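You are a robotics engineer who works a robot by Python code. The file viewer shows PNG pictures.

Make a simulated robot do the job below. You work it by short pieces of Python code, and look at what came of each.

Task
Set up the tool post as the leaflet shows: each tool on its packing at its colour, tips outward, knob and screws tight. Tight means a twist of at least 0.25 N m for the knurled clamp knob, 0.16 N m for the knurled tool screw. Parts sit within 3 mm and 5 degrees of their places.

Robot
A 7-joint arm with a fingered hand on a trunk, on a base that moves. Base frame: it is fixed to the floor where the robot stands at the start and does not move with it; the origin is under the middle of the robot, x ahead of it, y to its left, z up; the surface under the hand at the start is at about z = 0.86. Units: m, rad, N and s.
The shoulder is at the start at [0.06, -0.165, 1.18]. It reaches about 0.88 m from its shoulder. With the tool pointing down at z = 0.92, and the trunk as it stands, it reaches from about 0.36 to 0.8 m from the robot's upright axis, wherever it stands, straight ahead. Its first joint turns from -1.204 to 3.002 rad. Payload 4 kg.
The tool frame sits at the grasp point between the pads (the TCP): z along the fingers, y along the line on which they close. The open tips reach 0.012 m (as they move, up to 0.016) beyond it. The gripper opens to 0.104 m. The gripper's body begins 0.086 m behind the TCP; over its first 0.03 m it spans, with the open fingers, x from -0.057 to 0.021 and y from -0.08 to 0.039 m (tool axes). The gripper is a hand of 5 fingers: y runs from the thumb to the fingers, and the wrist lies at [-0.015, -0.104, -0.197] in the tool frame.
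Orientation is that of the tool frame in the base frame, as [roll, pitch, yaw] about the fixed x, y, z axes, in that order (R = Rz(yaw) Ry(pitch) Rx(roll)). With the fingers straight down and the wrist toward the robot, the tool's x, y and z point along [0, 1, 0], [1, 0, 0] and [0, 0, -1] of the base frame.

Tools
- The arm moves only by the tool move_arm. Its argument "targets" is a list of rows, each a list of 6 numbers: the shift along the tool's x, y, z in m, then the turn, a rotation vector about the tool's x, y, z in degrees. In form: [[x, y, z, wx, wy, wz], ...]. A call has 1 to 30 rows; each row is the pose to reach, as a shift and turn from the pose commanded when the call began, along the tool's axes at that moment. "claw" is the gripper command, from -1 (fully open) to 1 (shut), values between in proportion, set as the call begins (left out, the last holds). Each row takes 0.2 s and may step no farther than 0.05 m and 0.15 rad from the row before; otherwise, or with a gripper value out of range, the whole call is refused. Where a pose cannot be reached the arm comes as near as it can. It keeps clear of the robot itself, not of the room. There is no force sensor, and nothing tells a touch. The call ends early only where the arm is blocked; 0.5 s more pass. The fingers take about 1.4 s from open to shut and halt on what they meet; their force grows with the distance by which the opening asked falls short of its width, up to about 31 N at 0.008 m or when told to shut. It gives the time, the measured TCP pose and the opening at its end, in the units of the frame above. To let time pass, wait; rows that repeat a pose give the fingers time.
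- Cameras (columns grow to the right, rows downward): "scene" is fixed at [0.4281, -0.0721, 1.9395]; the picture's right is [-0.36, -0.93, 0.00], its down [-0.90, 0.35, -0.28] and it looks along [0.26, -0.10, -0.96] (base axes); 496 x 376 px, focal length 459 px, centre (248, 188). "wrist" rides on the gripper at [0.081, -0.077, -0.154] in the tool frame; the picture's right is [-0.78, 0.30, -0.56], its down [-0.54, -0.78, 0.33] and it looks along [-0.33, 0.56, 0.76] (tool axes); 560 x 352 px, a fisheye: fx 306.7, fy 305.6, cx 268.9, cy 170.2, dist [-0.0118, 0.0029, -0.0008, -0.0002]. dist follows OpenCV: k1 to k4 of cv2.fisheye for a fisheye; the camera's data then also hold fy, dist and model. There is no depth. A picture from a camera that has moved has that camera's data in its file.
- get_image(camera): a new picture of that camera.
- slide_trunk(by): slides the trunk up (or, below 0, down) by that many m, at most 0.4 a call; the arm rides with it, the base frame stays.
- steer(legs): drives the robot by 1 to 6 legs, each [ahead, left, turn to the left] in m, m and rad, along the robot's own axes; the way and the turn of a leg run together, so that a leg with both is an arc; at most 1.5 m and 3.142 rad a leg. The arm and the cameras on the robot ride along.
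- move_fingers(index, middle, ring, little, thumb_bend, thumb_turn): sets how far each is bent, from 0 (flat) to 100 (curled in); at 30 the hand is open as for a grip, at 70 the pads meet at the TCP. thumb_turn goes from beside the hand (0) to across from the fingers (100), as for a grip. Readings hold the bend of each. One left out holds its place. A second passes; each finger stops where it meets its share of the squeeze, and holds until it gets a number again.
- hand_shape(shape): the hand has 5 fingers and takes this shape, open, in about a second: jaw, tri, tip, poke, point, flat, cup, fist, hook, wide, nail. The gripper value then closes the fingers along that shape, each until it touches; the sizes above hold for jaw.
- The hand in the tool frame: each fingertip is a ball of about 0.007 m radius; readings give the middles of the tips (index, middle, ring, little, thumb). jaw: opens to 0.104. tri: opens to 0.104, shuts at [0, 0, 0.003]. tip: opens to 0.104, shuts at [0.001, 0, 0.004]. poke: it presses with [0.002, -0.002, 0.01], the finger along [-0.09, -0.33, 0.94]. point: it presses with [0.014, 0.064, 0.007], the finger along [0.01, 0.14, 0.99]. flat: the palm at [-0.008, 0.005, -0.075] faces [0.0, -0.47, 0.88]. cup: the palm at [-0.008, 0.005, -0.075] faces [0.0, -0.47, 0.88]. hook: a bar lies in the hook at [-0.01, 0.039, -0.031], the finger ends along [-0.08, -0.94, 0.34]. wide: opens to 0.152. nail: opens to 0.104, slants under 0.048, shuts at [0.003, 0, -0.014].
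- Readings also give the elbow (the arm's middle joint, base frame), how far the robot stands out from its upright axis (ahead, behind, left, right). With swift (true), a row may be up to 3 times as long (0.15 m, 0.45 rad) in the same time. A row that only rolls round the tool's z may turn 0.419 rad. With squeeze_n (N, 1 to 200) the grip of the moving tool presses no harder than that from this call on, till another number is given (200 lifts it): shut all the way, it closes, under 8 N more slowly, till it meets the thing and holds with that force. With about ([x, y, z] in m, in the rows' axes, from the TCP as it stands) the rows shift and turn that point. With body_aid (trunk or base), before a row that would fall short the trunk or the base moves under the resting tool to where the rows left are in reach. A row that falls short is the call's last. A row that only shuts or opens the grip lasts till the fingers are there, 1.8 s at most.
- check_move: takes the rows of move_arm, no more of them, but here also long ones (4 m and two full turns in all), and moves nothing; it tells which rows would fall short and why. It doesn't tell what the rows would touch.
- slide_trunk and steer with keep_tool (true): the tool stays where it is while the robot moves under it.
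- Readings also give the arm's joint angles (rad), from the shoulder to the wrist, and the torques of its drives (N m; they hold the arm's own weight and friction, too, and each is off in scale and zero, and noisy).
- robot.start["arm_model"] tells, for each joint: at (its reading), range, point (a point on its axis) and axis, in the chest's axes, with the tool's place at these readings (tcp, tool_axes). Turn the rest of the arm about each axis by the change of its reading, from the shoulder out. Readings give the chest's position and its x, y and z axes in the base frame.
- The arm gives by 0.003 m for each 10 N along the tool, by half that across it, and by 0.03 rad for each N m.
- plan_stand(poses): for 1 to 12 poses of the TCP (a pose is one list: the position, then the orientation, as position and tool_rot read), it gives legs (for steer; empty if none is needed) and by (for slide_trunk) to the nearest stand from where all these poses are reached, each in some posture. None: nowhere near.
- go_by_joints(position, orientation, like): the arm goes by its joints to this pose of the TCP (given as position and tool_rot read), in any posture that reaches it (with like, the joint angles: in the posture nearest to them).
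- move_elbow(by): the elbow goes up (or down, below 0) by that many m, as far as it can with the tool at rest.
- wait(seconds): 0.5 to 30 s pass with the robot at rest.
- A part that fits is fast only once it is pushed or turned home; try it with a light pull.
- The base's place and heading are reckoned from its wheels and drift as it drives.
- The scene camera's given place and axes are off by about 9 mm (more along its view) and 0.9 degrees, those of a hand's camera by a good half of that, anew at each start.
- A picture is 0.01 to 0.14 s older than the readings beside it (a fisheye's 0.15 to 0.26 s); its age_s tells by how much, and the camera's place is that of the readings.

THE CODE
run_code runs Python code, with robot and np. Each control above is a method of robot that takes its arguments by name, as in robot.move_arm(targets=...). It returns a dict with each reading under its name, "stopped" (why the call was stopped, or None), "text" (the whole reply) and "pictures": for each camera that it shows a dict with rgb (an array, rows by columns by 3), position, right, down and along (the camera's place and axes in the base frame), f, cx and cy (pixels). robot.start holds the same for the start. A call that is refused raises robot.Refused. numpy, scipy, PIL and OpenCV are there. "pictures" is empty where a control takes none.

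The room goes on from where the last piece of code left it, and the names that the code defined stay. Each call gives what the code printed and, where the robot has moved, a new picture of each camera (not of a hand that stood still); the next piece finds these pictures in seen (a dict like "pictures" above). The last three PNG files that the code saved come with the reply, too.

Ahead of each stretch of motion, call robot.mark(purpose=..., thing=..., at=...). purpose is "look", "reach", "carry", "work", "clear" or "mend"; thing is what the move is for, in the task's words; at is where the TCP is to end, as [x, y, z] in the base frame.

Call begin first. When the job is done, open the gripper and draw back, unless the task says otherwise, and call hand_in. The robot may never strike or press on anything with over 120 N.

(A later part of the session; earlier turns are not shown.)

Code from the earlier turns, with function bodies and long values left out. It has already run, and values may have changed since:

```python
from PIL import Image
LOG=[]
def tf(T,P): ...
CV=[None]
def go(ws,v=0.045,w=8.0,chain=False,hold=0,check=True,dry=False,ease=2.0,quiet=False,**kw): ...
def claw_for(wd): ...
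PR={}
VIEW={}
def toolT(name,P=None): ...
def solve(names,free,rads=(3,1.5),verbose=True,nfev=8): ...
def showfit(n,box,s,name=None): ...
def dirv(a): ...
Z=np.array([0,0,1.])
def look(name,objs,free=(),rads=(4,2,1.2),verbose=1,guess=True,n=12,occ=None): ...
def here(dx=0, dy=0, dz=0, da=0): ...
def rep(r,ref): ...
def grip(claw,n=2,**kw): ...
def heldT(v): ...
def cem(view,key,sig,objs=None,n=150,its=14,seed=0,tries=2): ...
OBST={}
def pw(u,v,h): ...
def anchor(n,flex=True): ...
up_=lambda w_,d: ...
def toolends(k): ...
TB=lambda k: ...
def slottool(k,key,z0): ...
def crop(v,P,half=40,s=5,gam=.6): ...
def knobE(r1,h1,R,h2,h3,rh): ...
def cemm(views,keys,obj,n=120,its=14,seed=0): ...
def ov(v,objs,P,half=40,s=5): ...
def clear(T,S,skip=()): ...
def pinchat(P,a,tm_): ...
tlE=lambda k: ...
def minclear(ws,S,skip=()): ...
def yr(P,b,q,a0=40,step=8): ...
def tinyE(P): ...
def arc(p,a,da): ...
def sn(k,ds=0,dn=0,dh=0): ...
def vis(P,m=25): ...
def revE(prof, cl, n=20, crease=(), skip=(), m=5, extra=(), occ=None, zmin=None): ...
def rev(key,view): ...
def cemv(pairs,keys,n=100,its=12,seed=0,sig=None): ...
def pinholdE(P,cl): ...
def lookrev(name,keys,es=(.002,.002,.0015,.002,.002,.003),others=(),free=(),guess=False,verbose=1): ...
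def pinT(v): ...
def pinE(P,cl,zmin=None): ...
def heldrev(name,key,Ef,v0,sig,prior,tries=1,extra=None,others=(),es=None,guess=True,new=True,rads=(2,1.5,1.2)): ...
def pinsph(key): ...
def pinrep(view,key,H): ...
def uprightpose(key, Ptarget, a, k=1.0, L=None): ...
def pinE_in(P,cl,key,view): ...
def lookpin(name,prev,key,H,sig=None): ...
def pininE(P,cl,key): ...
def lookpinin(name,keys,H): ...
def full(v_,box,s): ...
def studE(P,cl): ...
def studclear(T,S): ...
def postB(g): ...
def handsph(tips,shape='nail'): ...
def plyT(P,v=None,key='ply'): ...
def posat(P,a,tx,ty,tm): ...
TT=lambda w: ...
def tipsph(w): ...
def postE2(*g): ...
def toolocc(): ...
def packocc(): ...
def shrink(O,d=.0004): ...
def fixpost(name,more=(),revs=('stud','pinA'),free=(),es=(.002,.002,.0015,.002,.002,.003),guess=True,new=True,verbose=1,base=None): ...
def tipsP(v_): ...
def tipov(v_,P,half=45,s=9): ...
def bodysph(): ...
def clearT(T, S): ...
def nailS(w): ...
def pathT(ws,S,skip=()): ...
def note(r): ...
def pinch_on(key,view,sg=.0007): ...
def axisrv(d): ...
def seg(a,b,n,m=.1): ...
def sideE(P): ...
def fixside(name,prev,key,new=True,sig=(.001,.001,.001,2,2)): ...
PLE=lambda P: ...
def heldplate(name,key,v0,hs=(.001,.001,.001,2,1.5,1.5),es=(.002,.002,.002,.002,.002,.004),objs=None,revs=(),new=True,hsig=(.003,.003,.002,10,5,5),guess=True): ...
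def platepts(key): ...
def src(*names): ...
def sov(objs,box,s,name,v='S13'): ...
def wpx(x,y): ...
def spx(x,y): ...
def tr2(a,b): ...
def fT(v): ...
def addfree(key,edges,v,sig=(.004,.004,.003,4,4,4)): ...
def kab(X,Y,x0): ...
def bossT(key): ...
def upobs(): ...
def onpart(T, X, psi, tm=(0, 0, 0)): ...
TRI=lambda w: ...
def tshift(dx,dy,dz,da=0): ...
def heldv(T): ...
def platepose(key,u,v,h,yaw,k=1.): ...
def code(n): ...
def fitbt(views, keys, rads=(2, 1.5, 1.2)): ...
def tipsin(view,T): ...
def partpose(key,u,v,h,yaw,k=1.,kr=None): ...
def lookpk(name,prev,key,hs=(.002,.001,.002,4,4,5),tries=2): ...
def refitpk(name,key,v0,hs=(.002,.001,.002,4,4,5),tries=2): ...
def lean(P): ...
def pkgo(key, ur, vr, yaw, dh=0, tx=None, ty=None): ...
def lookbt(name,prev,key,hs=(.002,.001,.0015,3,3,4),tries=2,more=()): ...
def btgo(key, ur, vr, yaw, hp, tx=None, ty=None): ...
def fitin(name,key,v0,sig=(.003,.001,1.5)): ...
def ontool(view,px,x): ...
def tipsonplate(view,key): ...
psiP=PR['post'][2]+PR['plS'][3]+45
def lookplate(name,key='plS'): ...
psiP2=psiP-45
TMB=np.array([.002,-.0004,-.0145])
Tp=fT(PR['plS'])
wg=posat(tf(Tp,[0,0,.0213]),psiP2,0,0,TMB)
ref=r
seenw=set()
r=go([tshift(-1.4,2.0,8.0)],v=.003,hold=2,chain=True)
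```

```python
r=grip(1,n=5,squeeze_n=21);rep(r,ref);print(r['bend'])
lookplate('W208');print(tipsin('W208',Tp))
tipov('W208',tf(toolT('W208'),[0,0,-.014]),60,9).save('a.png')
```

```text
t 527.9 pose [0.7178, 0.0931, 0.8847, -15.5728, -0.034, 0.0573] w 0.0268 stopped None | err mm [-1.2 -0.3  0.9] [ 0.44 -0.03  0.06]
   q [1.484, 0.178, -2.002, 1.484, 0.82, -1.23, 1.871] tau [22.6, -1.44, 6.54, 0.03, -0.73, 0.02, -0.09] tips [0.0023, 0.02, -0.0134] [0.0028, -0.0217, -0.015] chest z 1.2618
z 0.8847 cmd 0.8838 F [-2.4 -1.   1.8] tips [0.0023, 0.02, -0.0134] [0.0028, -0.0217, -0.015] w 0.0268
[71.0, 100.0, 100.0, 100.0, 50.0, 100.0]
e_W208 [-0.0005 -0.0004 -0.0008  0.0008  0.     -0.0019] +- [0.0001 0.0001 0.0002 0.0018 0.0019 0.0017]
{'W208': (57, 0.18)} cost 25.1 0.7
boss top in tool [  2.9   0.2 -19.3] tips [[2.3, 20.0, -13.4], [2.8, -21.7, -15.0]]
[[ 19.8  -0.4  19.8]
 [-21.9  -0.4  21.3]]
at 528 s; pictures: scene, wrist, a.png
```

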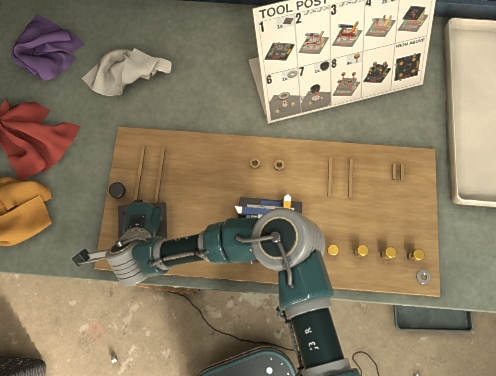

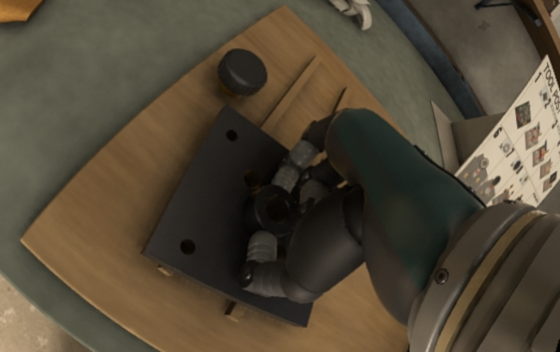

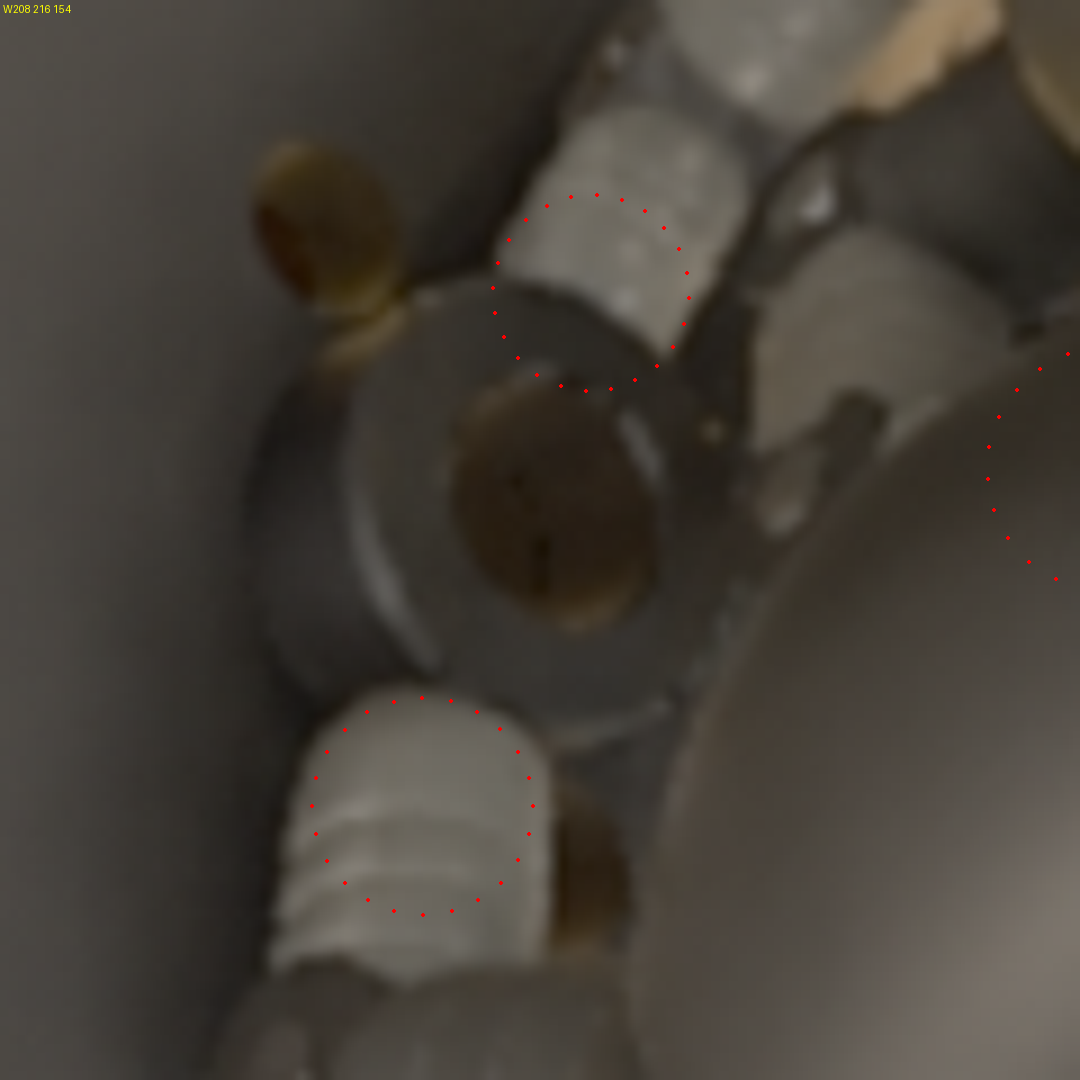

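```python
robot.mark(purpose='carry',thing='top plate',at=[float(x) for x in posat(pw(0,0,49.8+21),psiP2+80.75,0,0,TMB)[0]])
v0=heldv(np.linalg.inv(toolT('W208'))@Tp);print(v0)
r=go([here(0,0,.017)],v=.004,hold=0,chain=True);rep(r,ref)
T=heldplate('W209','hp209',v0,hs=(.0015,.0015,.002,2,3,3),es=None,objs=[])
print(PR['hp209'],bossT('hp209'),tipsonplate('W209','hp209'))
showfit('W209',(80,40,420,352),4,'a.png')
```

```text
[ 0.0029  0.0001  0.0064 90.6401  0.0194 -0.146 ]
t 529.6 pose [0.7204, 0.0934, 0.897, -15.5155, -0.034, -0.1146] w 0.0215 stopped None | err mm [ 1.4  0.  -3.8] [ 0.5  -0.03 -0.11]
   q [1.506, 0.182, -1.998, 1.503, 0.838, -1.243, 1.869] tau [28.53, -1.45, 8.87, 0.77, -1.21, -0.28, -0.03] tips [0.003, 0.0188, -0.0116] [0.0009, -0.0207, -0.0131] chest z 1.2647
z 0.897 cmd 0.9008 F [ 0.7 -0.2 -9.1] tips [0.003, 0.0188, -0.0116] [0.0009, -0.0207, -0.0131] w 0.0215
hp209 [ 0.0059 -0.0015  0.0128 89.7782 -5.2889 -1.3212] +- [0.0002 0.0002 0.0007 0.1371 0.8201 0.4403]
e_W209 [-0. -0.  0.  0.  0. -0.] +- [0.0015 0.0015 0.0015 0.002  0.002  0.002 ]
{'W209': (47, 0.22)} cost 19.9 12.8
plate in post frame: uvh [-17.6 298.6  15.6] yaw 10.14 normal (deg u,v) [0.18 5.54]
[ 0.0059 -0.0015  0.0128 89.7782 -5.2889 -1.3212] [  8.3  -0.9 -12.8] [[19.7, -5.3, 24.5], [-2.1, -21.7, 69.7], [-19.8, -7.3, 24.9]]
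at 530 s; pictures: scene, wrist, a.png
```

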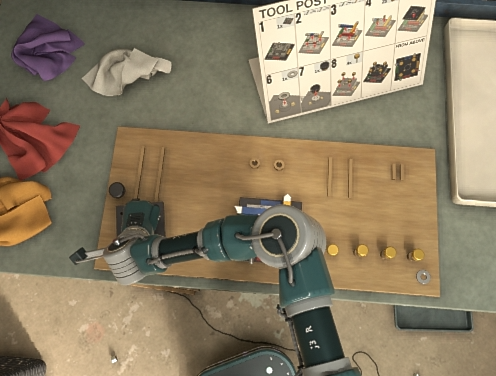

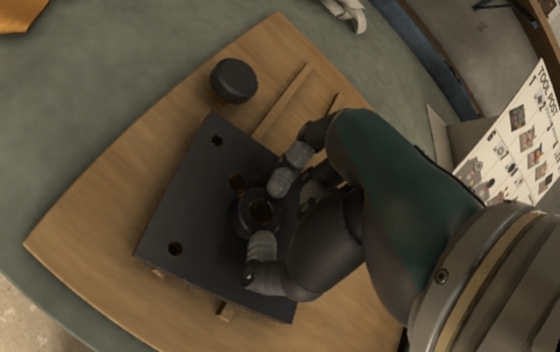

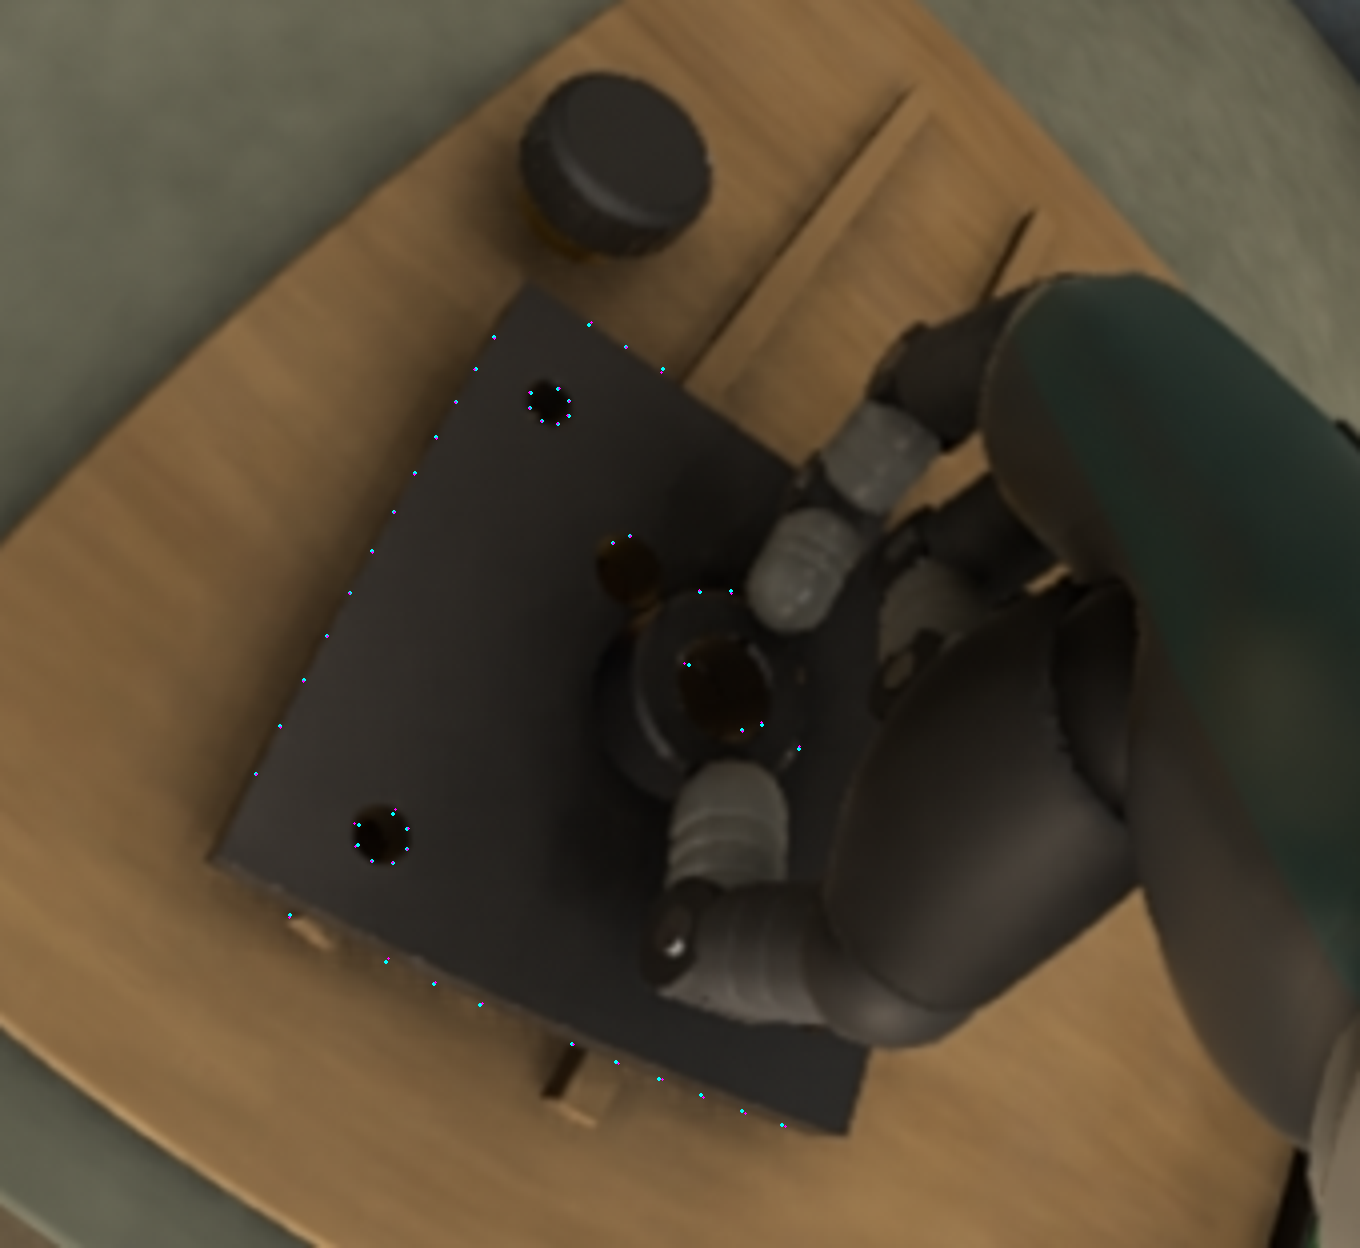

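```python
robot.mark(purpose='mend',thing='top plate (slipping, set back on the rails)',at=[float(x) for x in here(0,0,-.008)[0]])
r=go([here(0,0,-.008)],v=.005,chain=True,check=False,ease=1);rep(r,ref)
r=grip(claw_for(.042),n=3);rep(r,ref)
look('W210',[])
full('W210',(80,40,420,352),4).save('a.png')
```

```text
t 530.4 pose [0.7192, 0.0938, 0.8958, -15.5159, -0.2631, 0.1719] w 0.023 stopped None | err mm [0.2 0.4 3. ] [ 0.5  -0.26  0.17]
   q [1.499, 0.182, -1.997, 1.494, 0.829, -1.236, 1.868] tau [19.14, -1.56, 5.33, -0.11, -0.42, 0.06, -0.12] tips [0.0024, 0.0177, -0.0125] [0.0007, -0.0217, -0.0142] chest z 1.2648
z 0.8958 cmd 0.8928 F [-3.2 -1.1  7. ] tips [0.0024, 0.0177, -0.0125] [0.0007, -0.0217, -0.0142] w 0.023
t 532.3 pose [0.7206, 0.0929, 0.8926, -15.63, -0.0913, -0.0573] w 0.0432 stopped None | err mm [ 1.6 -0.5 -0.2] [ 0.39 -0.09 -0.06]
   q [1.494, 0.18, -2.0, 1.491, 0.829, -1.236, 1.869] tau [22.53, -1.31, 6.31, 1.0, -0.49, -0.25, -0.13] tips [0.0015, 0.0282, -0.0149] [0.0007, -0.0294, -0.015] chest z 1.2653
z 0.8926 cmd 0.8928 F [ 0.4  0.2 -0. ] tips [0.0015, 0.0282, -0.0149] [0.0007, -0.0294, -0.015] w 0.0432
at 532 s; pictures: scene, wrist, a.png
```

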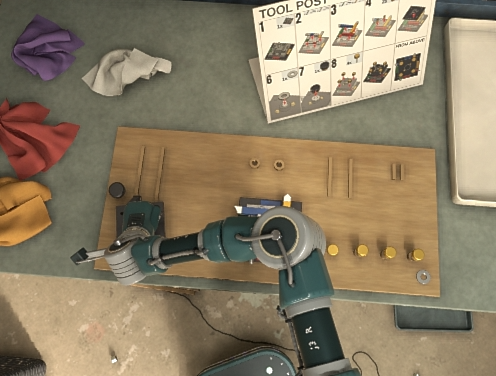

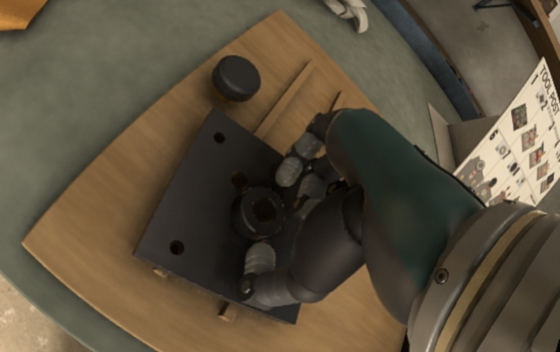

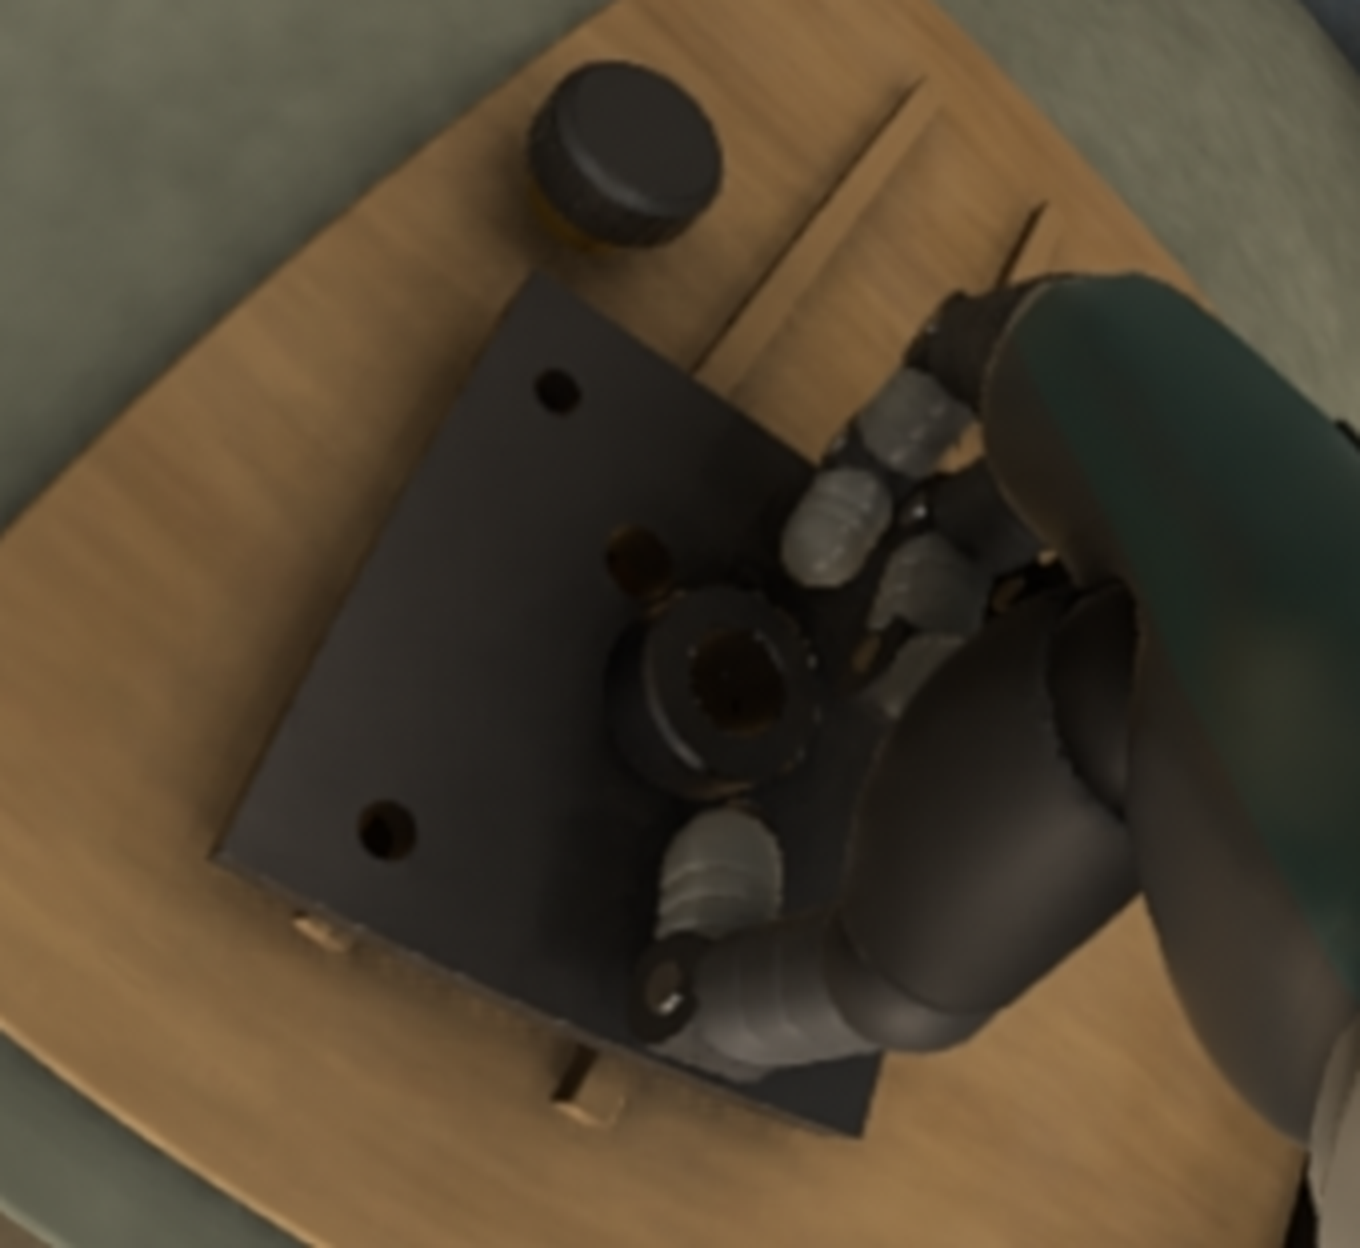

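```python
PR['e_W210'][:]=PR['e_W208']
addfree('plT',lambda P:PLE(P),np.r_[-.0175,.300,.0074,10,0,0],(.008,.008,.0003,5,.2,.2))
cem('W210','plT',(.003,.003,.0002,2,.1,.1),n=70,its=10,tries=1);VIEW['W210']['objs']=['plT'];solve(['W210'],['plT'],(2,1.5,1.2))
Tp=fT(PR['plT']);print(PR['plT'])
showfit('W210',(80,40,420,352),3,'a.png')
for k,v in OBST.items(): print(k,v if not hasattr(v,'shape') else v.round(3))
for l in LOG:
    if l.get('shape') in('jaw','wide','tri') and l['width']>.09: print(l['t'],l['shape'],l['width'],(np.array(l['fingertips'])*1000).round(1).tolist(),l.get('bend'))
```

```text
plT [-0.0179  0.3014  0.0074 10.4716 -0.007  -0.0701] +- [0.0015 0.0015 0.0003 0.1713 0.1716 0.1526]
e_W210 [-0.     -0.0001 -0.0012  0.0004  0.      0.    ] +- [0.0015 0.0015 0.0004 0.0019 0.0019 0.002 ]
{'W210': (68, 0.17)} cost 30.4 0.9
[-0.0179  0.3014  0.0074 10.4716 -0.007  -0.0701]
s1 (array([[ 1.    ,  0.    ,  0.    ,  0.5113],
       [ 0.    ,  1.    ,  0.    , -0.299 ],
       [ 0.    ,  0.    ,  1.    ,  0.8715],
       [ 0.    ,  0.    ,  0.    ,  1.    ]]), [(-0.0117, 0.0117, -0.0117, 0.0117, 0, 0.046)])
s2 (array([[ 1.    ,  0.    ,  0.    ,  0.4851],
       [ 0.    ,  1.    ,  0.    , -0.3554],
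       [ 0.    ,  0.    ,  1.    ,  0.8715],
       [ 0.    ,  0.    ,  0.    ,  1.    ]]), [(-0.0117, 0.0117, -0.0117, 0.0117, 0, 0.046)])
s3 (array([[ 1.    ,  0.    ,  0.    ,  0.459 ],
       [ 0.    ,  1.    ,  0.    , -0.4117],
       [ 0.    ,  0.    ,  1.    ,  0.8715],
       [ 0.    ,  0.    ,  0.    ,  1.    ]]), [(-0.0117, 0.0117, -0.0117, 0.0117, 0, 0.046)])
s4 (array([[ 1.    ,  0.    ,  0.    ,  0.4331],
       [ 0.    ,  1.    ,  0.    , -0.4676],
       [ 0.    ,  0.    ,  1.    ,  0.8715],
       [ 0.    ,  0.    ,  0.    ,  1.    ]]), [(-0.0117, 0.0117, -0.0117, 0.0117, 0, 0.046)])
leaflet (array([[ 0.9925,  0.1219,  0.    ,  0.855 ],
       [-0.1219,  0.9925,  0.    , -0.475 ],
       [ 0.    ,  0.    ,  1.    ,  0.86  ],
       [ 0.    ,  0.    ,  0.    ,  1.    ]]), [(-0.01, 0.2, -0.22, 0.2, 0, 0.2)])
railA (array([[ 0.904 ,  0.4276,  0.    ,  0.6812],
       [-0.4276,  0.904 ,  0.    , -0.3686],
       [ 0.    ,  0.    ,  1.    ,  0.8695],
       [ 0.    ,  0.    ,  0.    ,  1.    ]]), [(-0.05, 0.05, -0.004, 0.004, 0, 0.0072)])
railB (array([[ 0.9061,  0.4231,  0.    ,  0.6592],
       [-0.4231,  0.9061,  0.    , -0.4139],
       [ 0.    ,  0.    ,  1.    ,  0.8695],
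       [ 0.    ,  0.    ,  0.    ,  1.    ]]), [(-0.05, 0.05, -0.004, 0.004, 0, 0.0072)])
railL (array([[ 0.9043,  0.4268,  0.    ,  0.6072],
       [-0.4268,  0.9043,  0.    , -0.1776],
       [ 0.    ,  0.    ,  1.    ,  0.8695],
       [ 0.    ,  0.    ,  0.    ,  1.    ]]), [(-0.1, 0.1898, 0.3232, 0.3308, 0, 0.0074)])
railR (array([[ 0.9043,  0.4268,  0.    ,  0.6072],
       [-0.4268,  0.9043,  0.    , -0.1776],
       [ 0.    ,  0.    ,  1.    ,  0.8695],
       [ 0.    ,  0.    ,  0.    ,  1.    ]]), [(-0.1, 0.1898, 0.2729, 0.2805, 0, 0.0074)])
gp (array([[ 0.9073,  0.4204,  0.    ,  0.6015],
       [-0.4204,  0.9073,  0.    , -0.1345],
       [ 0.    ,  0.    ,  1.    ,  0.8956],
       [ 0.    ,  0.    ,  0.    ,  1.    ]]), [(-0.0462, 0.0462, -0.008, 0.008, 0, 0.0092)])
rp (array([[ 0.4442, -0.8959,  0.    ,  0.5641],
       [ 0.8959,  0.4442,  0.    , -0.1834],
       [ 0.    ,  0.    ,  1.    ,  0.8956],
       [ 0.    ,  0.    ,  0.    ,  1.    ]]), [(-0.0462, 0.0462, -0.008, 0.008, 0, 0.0032)])
yp (array([[-0.8986, -0.4388,  0.    ,  0.6129],
       [ 0.4388, -0.8986,  0.    , -0.2211],
       [ 0.    ,  0.    ,  1.    ,  0.8956],
       [ 0.    ,  0.    ,  0.    ,  1.    ]]), [(-0.0462, 0.0462, -0.008, 0.008, 0, 0.0052)])
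gt (array([[ 0.9153,  0.4028,  0.    ,  0.6013],
       [-0.4028,  0.9153,  0.    , -0.1345],
       [ 0.    ,  0.    ,  1.    ,  0.9057],
       [ 0.    ,  0.    ,  0.    ,  1.    ]]), [(-0.06, 0.046, -0.008, 0.008, 0, 0.009200000000000002)])
rt (array([[ 0.4275, -0.904 ,  0.    ,  0.5639],
       [ 0.904 ,  0.4275,  0.    , -0.183 ],
       [ 0.    ,  0.    ,  1.    ,  0.8997],
       [ 0.    ,  0.    ,  0.    ,  1.    ]]), [(-0.06, 0.046, -0.008, 0.008, 0, 0.015200000000000002)])
yt (array([[-0.9003, -0.4352,  0.    ,  0.6127],
       [ 0.4352, -0.9003,  0.    , -0.2209],
       [ 0.    ,  0.    ,  1.    ,  0.9017],
       [ 0.    ,  0.    ,  0.    ,  1.    ]]), [(-0.06, 0.046, -0.008, 0.008, 0, 0.0132)])
tiny (array([[ 0.9043,  0.4268,  0.    ,  0.6072],
       [-0.4268,  0.9043,  0.    , -0.1776],
       [ 0.    ,  0.    ,  1.    ,  0.8695],
       [ 0.    ,  0.    ,  0.    ,  1.    ]]), [(0.149, 0.19, -0.3175, -0.31, 0, 0.0074), (0.149, 0.19, -0.2975, -0.29, 0, 0.0074)])
plate (array([[ 0.9612,  0.2759, -0.0009,  0.7176],
       [-0.2759,  0.9612, -0.0018,  0.0974],
       [ 0.0003,  0.0019,  1.    ,  0.877 ],
       [ 0.    ,  0.    ,  0.    ,  1.    ]]), [(-0.0561, 0.0561, -0.0561, 0.0561, 0, 0.0118), (-0.016, 0.016, -0.016, 0.016, 0, 0.0257)])
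bp (array([[-0.4331,  0.9013,  0.    ,  0.6511],
       [-0.9013, -0.4331,  0.    , -0.1709],
       [ 0.    ,  0.    ,  1.    ,  0.8967],
       [ 0.    ,  0.    ,  0.    ,  1.    ]]), [(-0.0462, 0.0462, -0.008, 0.008, 0, 0.0074)])
bt (array([[-0.4315,  0.9021,  0.    ,  0.6506],
       [-0.9021, -0.4315,  0.    , -0.1714],
       [ 0.    ,  0.    ,  1.    ,  0.9039],
       [ 0.    ,  0.    ,  0.    ,  1.    ]]), [(-0.06, 0.046, -0.008, 0.008, 0, 0.011000000000000001)])
397.8 tri 0.0958 [[8.8, 56.2, 4.2], [-9.1, 54.4, 5.1], [-25.0, -6.6, -55.4], [-36.1, -7.9, -62.8], [0.7, -58.6, 2.0]] [32.0, 33.0, 95.0, 96.0, 34.0, 97.0]
509.7 tri 0.1018 [[8.9, 57.5, 3.2], [-8.5, 59.9, 3.9], [-25.0, -9.3, -57.2], [-36.9, -7.0, -63.1], [0.8, -59.2, 2.2]] [30.0, 30.0, 97.0, 97.0, 32.0, 97.0]
511.6 tri 0.0909 [[8.8, 48.2, 5.7], [-7.2, 51.8, 4.8], [-24.6, -7.3, -55.0], [-35.8, -7.5, -62.0], [0.2, -50.9, 2.4]] [36.0, 37.0, 95.0, 96.0, 36.0, 98.0]
at 532 s; pictures: a.png
```

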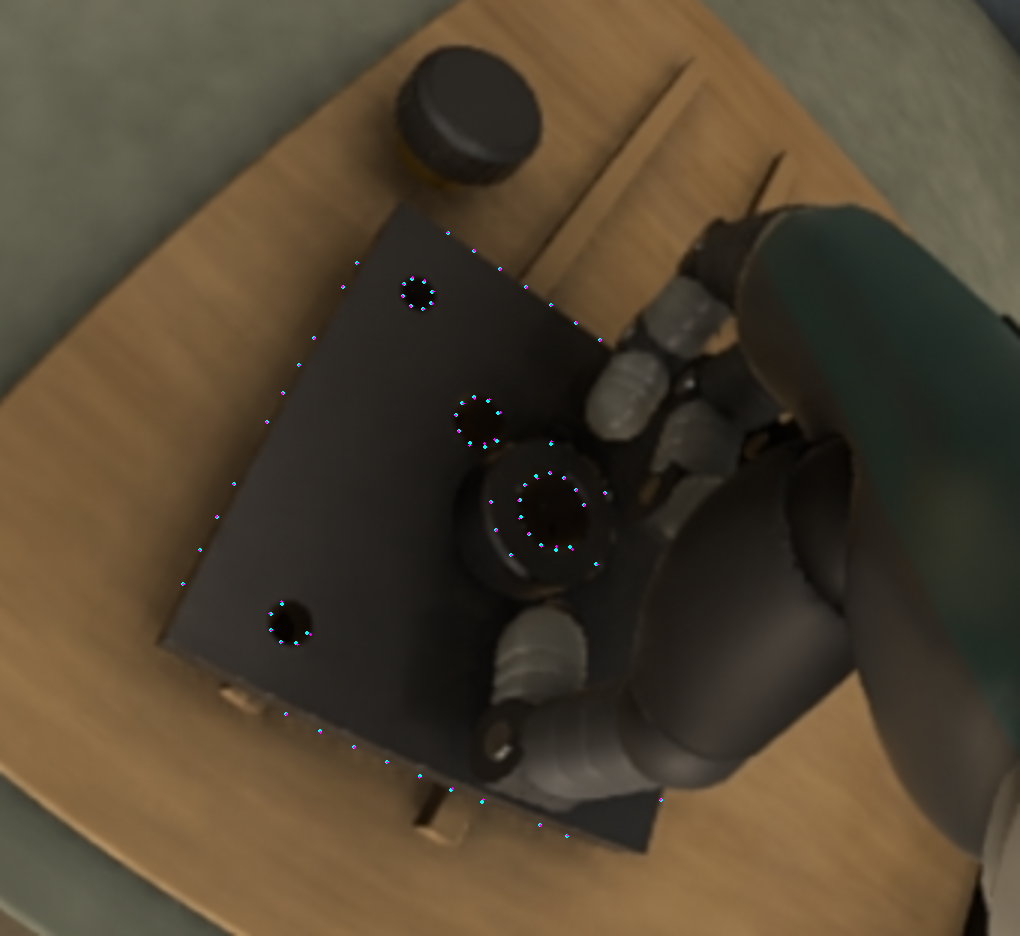

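```python
OBST['plate']=(Tp,OBST['plate'][1])
anchor('W210',flex=False)
psiE=PR['post'][2]+PR['plT'][3]+90;print(psiE)
TME=np.array([-.005,0,.002])
wg=posat(tf(Tp,[0,0,.0055]),psiE,0,4,TME)
for d in (90-PR['plT'][3],-90-PR['plT'][3]):
    ws=[up_(wg,.035),wg,posat(pw(-5,150,108),psiE+d,0,4,TME),posat(pw(0,0,108),psiE+d,0,4,TME),posat(pw(0,0,55),psiE+d,0,4,TME)]
    print(round(psiE+d));go(ws,dry=True,chain=True)
    for tx,ty in((8,4),(-8,4),(0,12),(0,-6)):
        go(ws[:4]+[posat(pw(0,0,108),psiE+d,tx,ty,TME),posat(pw(0,0,55),psiE+d,tx,ty,TME)],dry=True,chain=True)
```

```text
75.20458917114932
155
29 rows; every row is in reach
30 rows; every row is in reach
30 rows; every row is in reach
30 rows; every row is in reach
30 rows; every row is in reach
-25
32 rows; every row is in reach
33 rows; every row is in reach
33 rows; every row is in reach
33 rows; every row is in reach
33 rows; every row is in reach
at 532 s; pictures: scene, wrist
```

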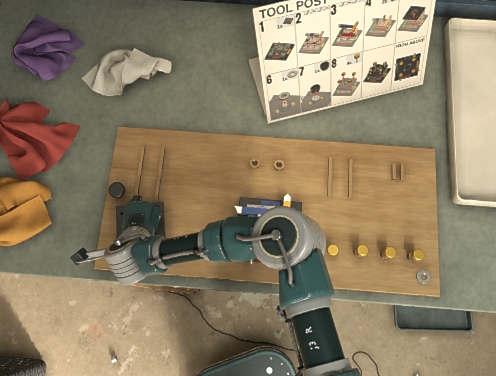

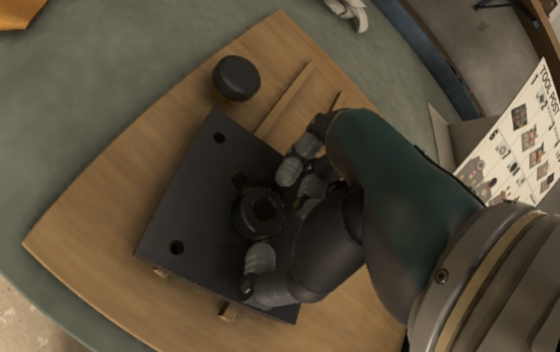

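```python
robot.mark(purpose='mend',thing='top plate (grip across its edges)',at=[float(x) for x in wg[0]])
cw=lambda w:float(np.clip(1-2*w/.152,-1,1))
r=go([here(0,0,.016,4),up_(wg,.036)],v=.012,w=12,chain=True,claw=claw_for(.07),squeeze_n=200)
r=robot.hand_shape(shape='wide');note(r);print(r['fingertips'],r['width'])
r=go([up_(wg,.014)],v=.007,hold=1,chain=True,claw=cw(.128));ref=r;print(r['fingertips'],r['width'],r['bend'])
lookplate('W211','plT')
print((tf(np.linalg.inv(Tp)@toolT('W211'),np.array(r['fingertips']))*1000).round(1))
tipov('W211',tf(toolT('W211'),[0,0,0]),160,4).save('a.png')
```

```text
Traceback (most recent call last):
  File "code367", line 3, in <module>
    r=go([here(0,0,.016,4),up_(wg,.036)],v=.012,w=12,chain=True,claw=claw_for(.07),squeeze_n=200)
  File "code16", line 49, in go
    r=robot.move_arm(targets=rows_of(b,part),**kw);b=part[-1];ST['r']=r;CV[0]=b;PSI[0]=b[3];LOG.append({k:v for k,v in r.items() if k!='pictures'})
Refused: row 4 steps farther than a row can; nothing moved
at 532 s; pictures: scene, wrist
```

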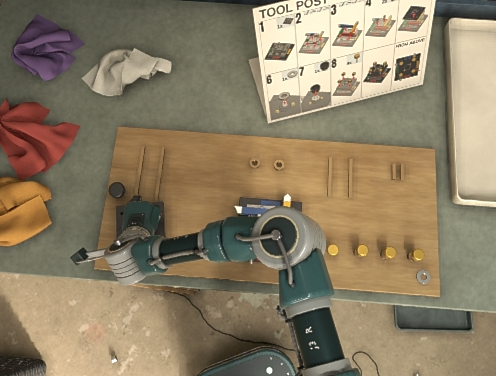

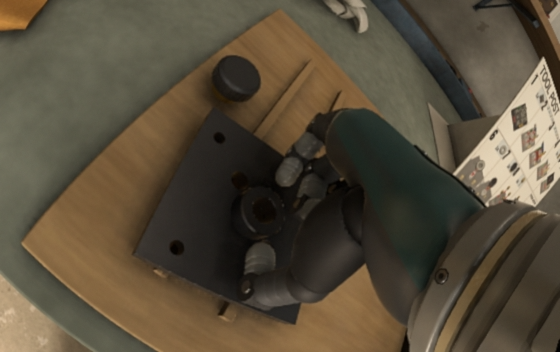

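```python
r=go([here(0,0,.016,4),up_(wg,.036)],v=.012,w=8.3,chain=True,claw=claw_for(.056),squeeze_n=200)
r=robot.hand_shape(shape='wide');note(r);print(r['fingertips'],r['width'])
r=go([up_(wg,.014)],v=.007,hold=1,chain=True,claw=cw(.128));ref=r;print(r['fingertips'],r['width'],r['bend'])
lookplate('W211','plT')
print((tf(np.linalg.inv(Tp)@toolT('W211'),np.array(r['fingertips']))*1000).round(1))
tipov('W211',tf(toolT('W211'),[0,0,0]),160,4).save('a.png')
```

```text
t 535.6 pose [0.7152, 0.1, 0.9224, 74.6095, -0.0339, 4.2972] w 0.0555 stopped None | err mm [ 0.2 -3.8  1.6] [-0.6  -0.03  0.3 ]
   q [1.436, 0.374, -1.801, 1.251, 1.993, -0.738, -0.654] tau [23.91, -1.1, 6.78, 1.76, 0.25, 0.82, -0.11] tips [-0.0003, 0.0346, -0.0075] [0.0011, -0.036, -0.0089] chest z 1.2655
[[0.006, 0.0825, -0.0143], [-0.0108, 0.0785, -0.0097], [-0.0285, 0.0806, -0.0145], [-0.046, 0.0704, -0.031], [0.0001, -0.0829, -0.0144]] 0.1503
t 538.3 pose [0.7163, 0.1027, 0.9009, 74.6141, 0.0911, 4.1826] w 0.1275 stopped None | err mm [ 1.3 -1.1  2.1] [-0.59  0.09  0.18]
   q [1.389, 0.358, -1.792, 1.215, 1.981, -0.723, -0.684] tau [23.42, -1.56, 6.73, 1.54, 0.28, 0.87, -0.12] tips [0.0054, 0.0708, -0.0036] [-0.0001, -0.0726, -0.0058] chest z 1.2655
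[[0.0054, 0.0708, -0.0036], [-0.0114, 0.0716, -0.0045], [-0.0274, 0.0712, -0.0061], [-0.0433, 0.0666, -0.0265], [-0.0001, -0.0726, -0.0058]] 0.1275 [24.0, 24.0, 22.0, 16.0, 0.0, 100.0]
e_W211 [ 0.001  -0.     -0.0017 -0.0003  0.0003 -0.0015] +- [0.0002 0.0001 0.0003 0.0018 0.0019 0.0021]
{'W211': (59, 0.24)} cost 30.3 0.8
boss top in tool [-3.2  1.6 -3.1] tips [[5.4, 70.8, -3.6], [-0.1, -72.6, -5.8]]
[[ -8.2  69.2  26.9]
 [  8.6  70.   26.5]
 [ 24.7  69.5  26.8]
 [ 42.1  64.8  45.9]
 [ -3.3 -74.2  28.6]]
at 538 s; pictures: scene, wrist, a.png
```

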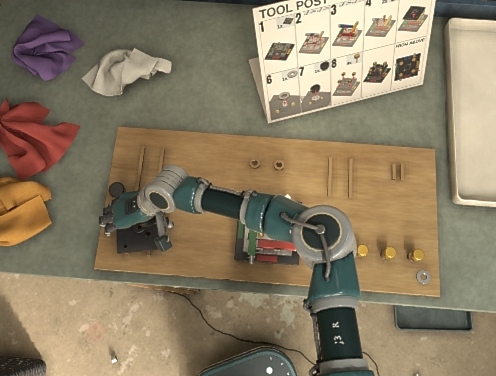

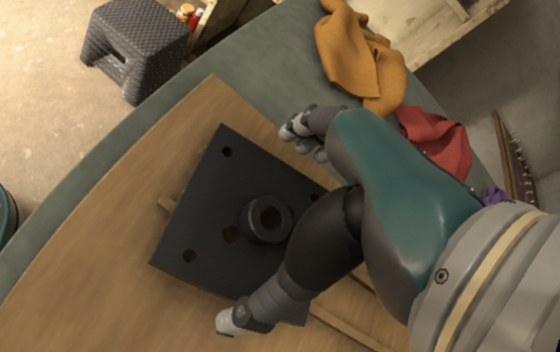

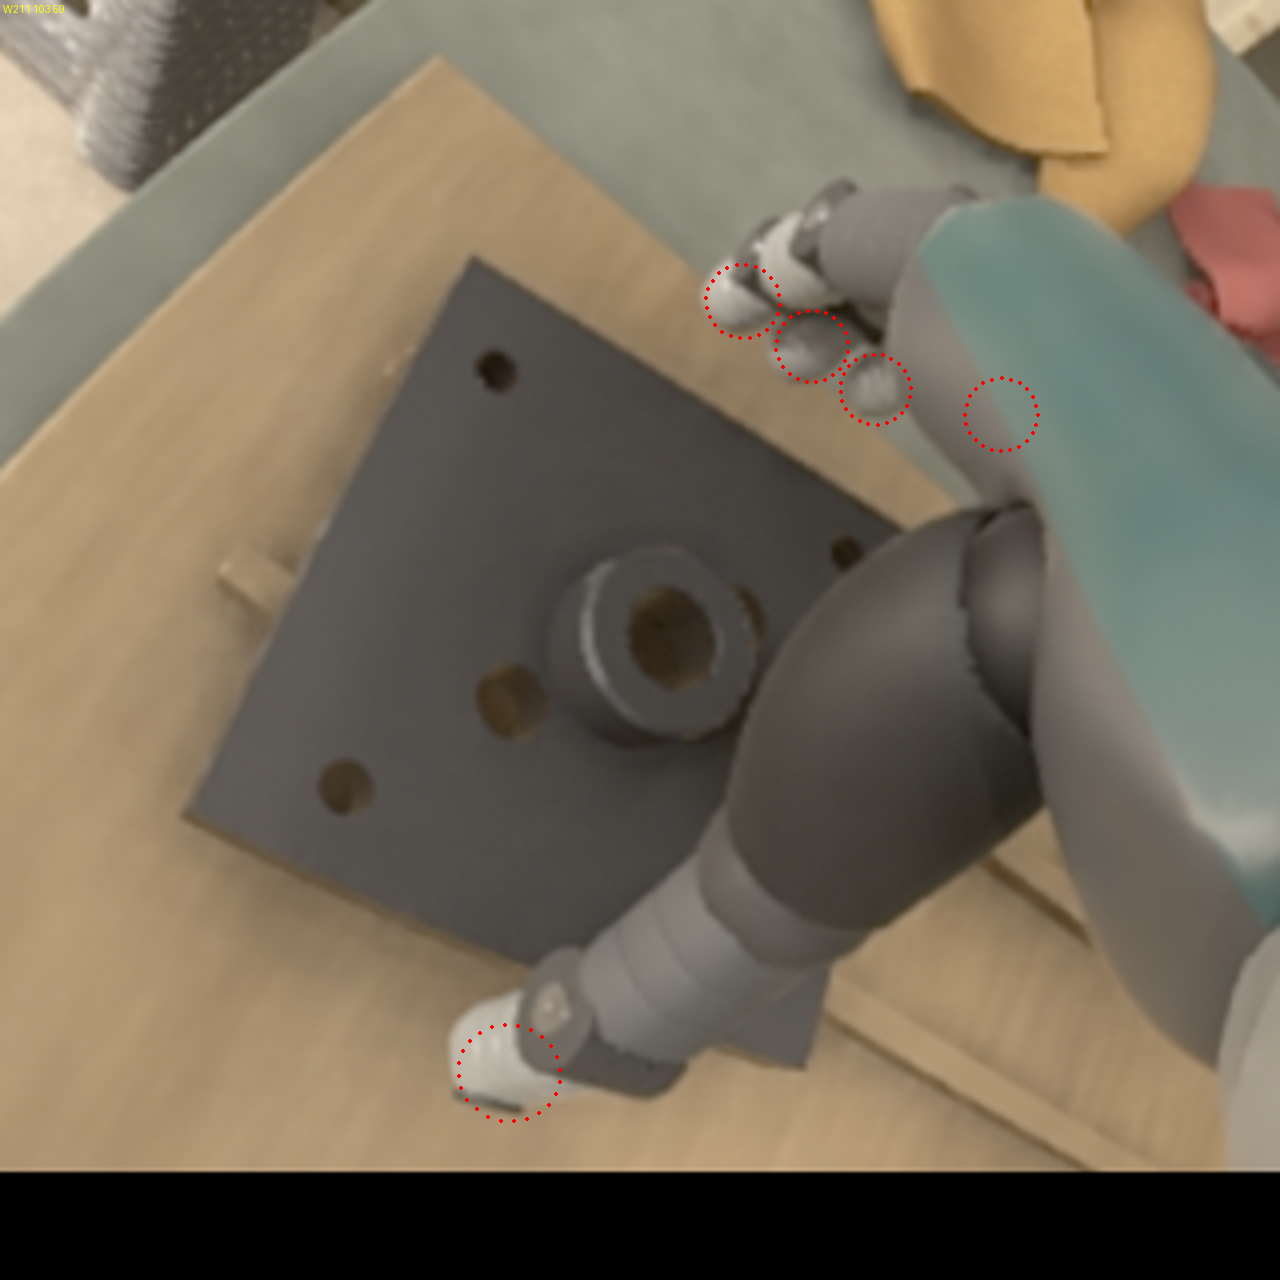

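```python
f=lambda x,y:(103+x/4,59+y/4)
print('DIP',ontool('W211',f(765,250),13),'PIP',ontool('W211',f(820,212),14),'thumb IP',ontool('W211',f(550,1005),9),'thumb tip',ontool('W211',f(500,1055),1.2),'index tip',ontool('W211',f(738,298),6.5))
a=crop('W211',tf(toolT('W211'),[0,.07,-.015]),40,9,.6);b=crop('W211',tf(toolT('W211'),[0,-.066,-.02]),40,9,.6)
im=Image.new('RGB',(1440,720));im.paste(a,(0,0));im.paste(b,(720,0));im.save('a.png')
```

```text
DIP [ 13.   67.4 -20.8] PIP [ 14.   64.7 -37.8] thumb IP [  9.  -64.3 -27.3] thumb tip [  1.2 -70.5  -3.8] index tip [ 6.5 71.2 -3.1]
at 538 s; pictures: a.png
```

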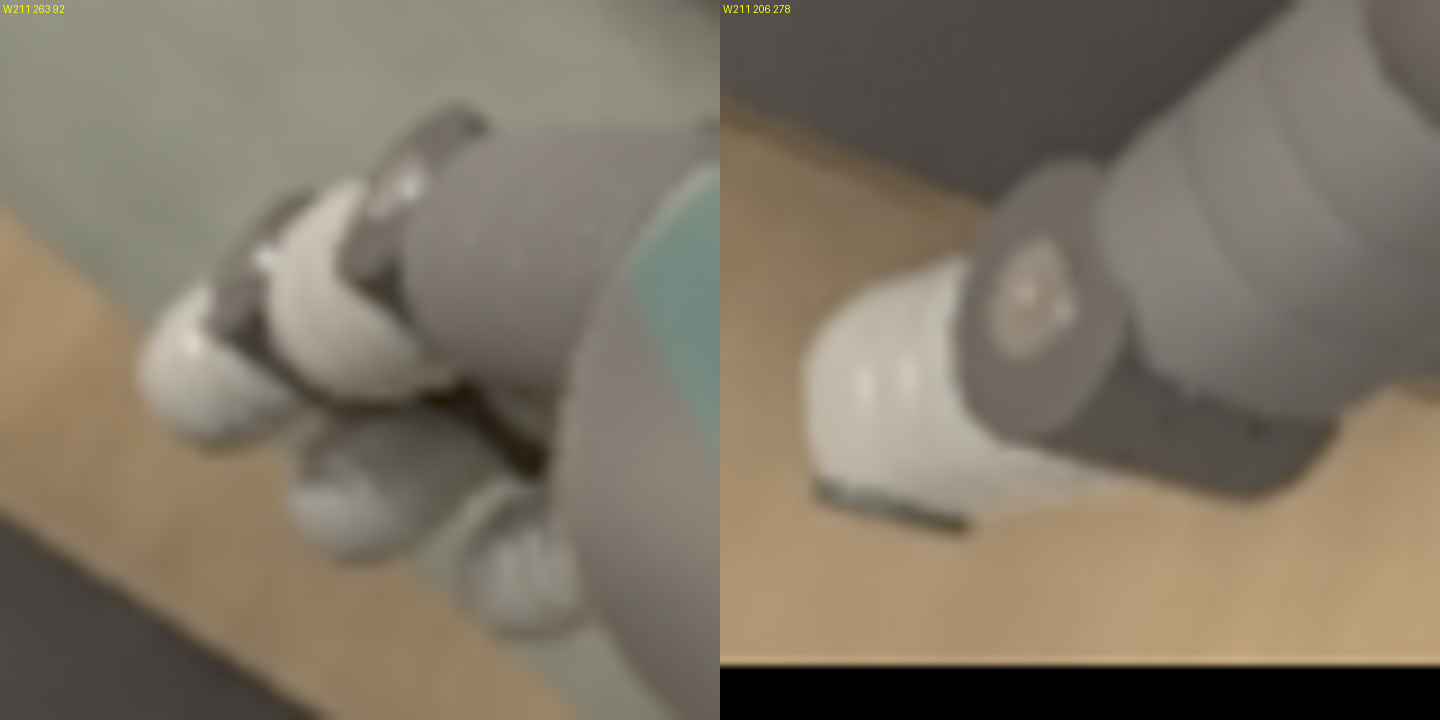

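```python
anchor('W211',flex=False);v=CV[0]
w1=(v[:3]+2e-3*dirv(v[3]+90)+2.3e-3*dirv(v[3])-.0172*Z,psiE,-2,4)
r=go([w1],v=.005,hold=1,chain=True);rep(r,ref)
lookplate('W212','plT')
print((tf(np.linalg.inv(Tp)@toolT('W212'),np.array(r['fingertips']))*1000).round(1))
```

```text
t 540.0 pose [0.714, 0.1036, 0.8834, 74.6175, -1.5788, 3.6674] w 0.1274 stopped None | err mm [-0.5 -1.1  0.8] [-0.59  0.42 -0.33]
   q [1.363, 0.36, -1.808, 1.208, 2.007, -0.67, -0.731] tau [23.0, -0.93, 7.03, 1.9, 0.36, 0.68, -0.17] tips [0.0054, 0.0708, -0.0036] [-0.0001, -0.0726, -0.0058] chest z 1.2619
z 0.8834 cmd 0.8826 F [ 1.   0.9 -1. ] tips [0.0054, 0.0708, -0.0036] [-0.0001, -0.0726, -0.0058] w 0.1274
e_W212 [ 0.0004  0.0031 -0.0006  0.0005  0.001  -0.0017] +- [0.0001 0.0001 0.0002 0.0017 0.0018 0.0017]
{'W212': (59, 0.21)} cost 23.4 1.7
boss top in tool [ -4.7  -1.  -21.6] tips [[5.4, 70.8, -3.6], [-0.1, -72.6, -5.8]]
[[-11.   72.3  10.5]
 [  5.8  73.   10.3]
 [ 21.9  72.5  10.8]
 [ 39.1  67.3  29.9]
 [ -6.  -71.1   8.1]]
at 540 s; pictures: scene, wrist
```

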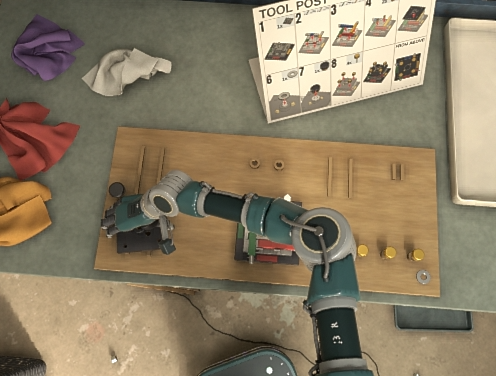

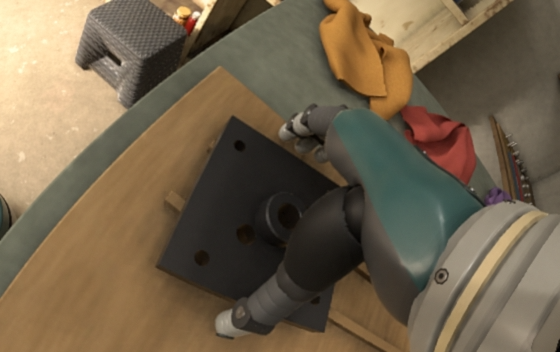

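```python
r=grip(1,n=5);rep(r,ref);print(r['bend'],r['fingertips']);print(r['text'][:200])
look('W213',[])
v0=heldv(np.linalg.inv(toolT('W212'))@Tp)
T=heldplate('W213','hp213',v0,hs=(.0015,.0015,.001,2,1,1),es=None,objs=[],new=False)
tpl=lambda view,key:(tf(np.linalg.inv(heldT(PR[key])),np.array(VIEW[view]['p']['r']['fingertips']))*1000).round(1).tolist()
print(tpl('W213','hp213'))
tipov('W213',tf(toolT('W213'),[0,0,0]),160,4).save('a.png')
```

```text
t 542.8 pose [0.7147, 0.1028, 0.8881, 75.2582, -1.1781, 3.8964] w 0.0979 stopped None | err mm [ 0.2 -1.9  5.5] [ 0.05  0.82 -0.1 ]
   q [1.368, 0.354, -1.803, 1.197, 2.012, -0.693, -0.74] tau [19.2, -1.67, 4.51, 1.42, 0.17, 0.66, -0.08] tips [0.0054, 0.0601, 0.0021] [0.0007, -0.0638, 0.0005] chest z 1.2631
z 0.8881 cmd 0.8826 F [ 0.2 -1.5  6.4] tips [0.0054, 0.0601, 0.0021] [0.0007, -0.0638, 0.0005] w 0.0979
[29.0, 31.0, 32.0, 37.0, 34.0, 97.0] [[0.0054, 0.0601, 0.0021], [-0.011, 0.0584, 0.0036], [-0.0277, 0.0574, -0.0004], [-0.0437, 0.0507, -0.0164], [0.0007, -0.0638, 0.0005]]
t: 542.8
position: [0.7147, 0.1028, 0.8881]
tool_rot: [3.121, -0.068, 2.885]
width: 0.0979
shape: wide
bend: [29.0, 31.0, 32.0, 37.0, 34.0, 97.0]
fingertips: [[0.0054, 0.0601, 0.0021], [-0.011, 0.0584
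hp213 [ -0.0061  -0.0016   0.0078 180.778   -0.6892   4.576 ] +- [0.0002 0.0001 0.0002 0.1292 0.2923 0.2871]
e_W213 [ 0.  0.  0.  0.  0. -0.] +- [0.0015 0.0015 0.0015 0.002  0.002  0.002 ]
{'W213': (53, 0.21)} cost 20.9 3.7
plate in post frame: uvh [-18.5 298.9  11. ] yaw 9.94 normal (deg u,v) [-0.69 -0.61]
[[-11.9, 61.5, 7.4], [4.4, 60.1, 4.6], [21.4, 59.3, 7.2], [38.7, 52.6, 21.8], [-5.4, -62.3, 7.0]]
at 543 s; pictures: scene, wrist, a.png
```

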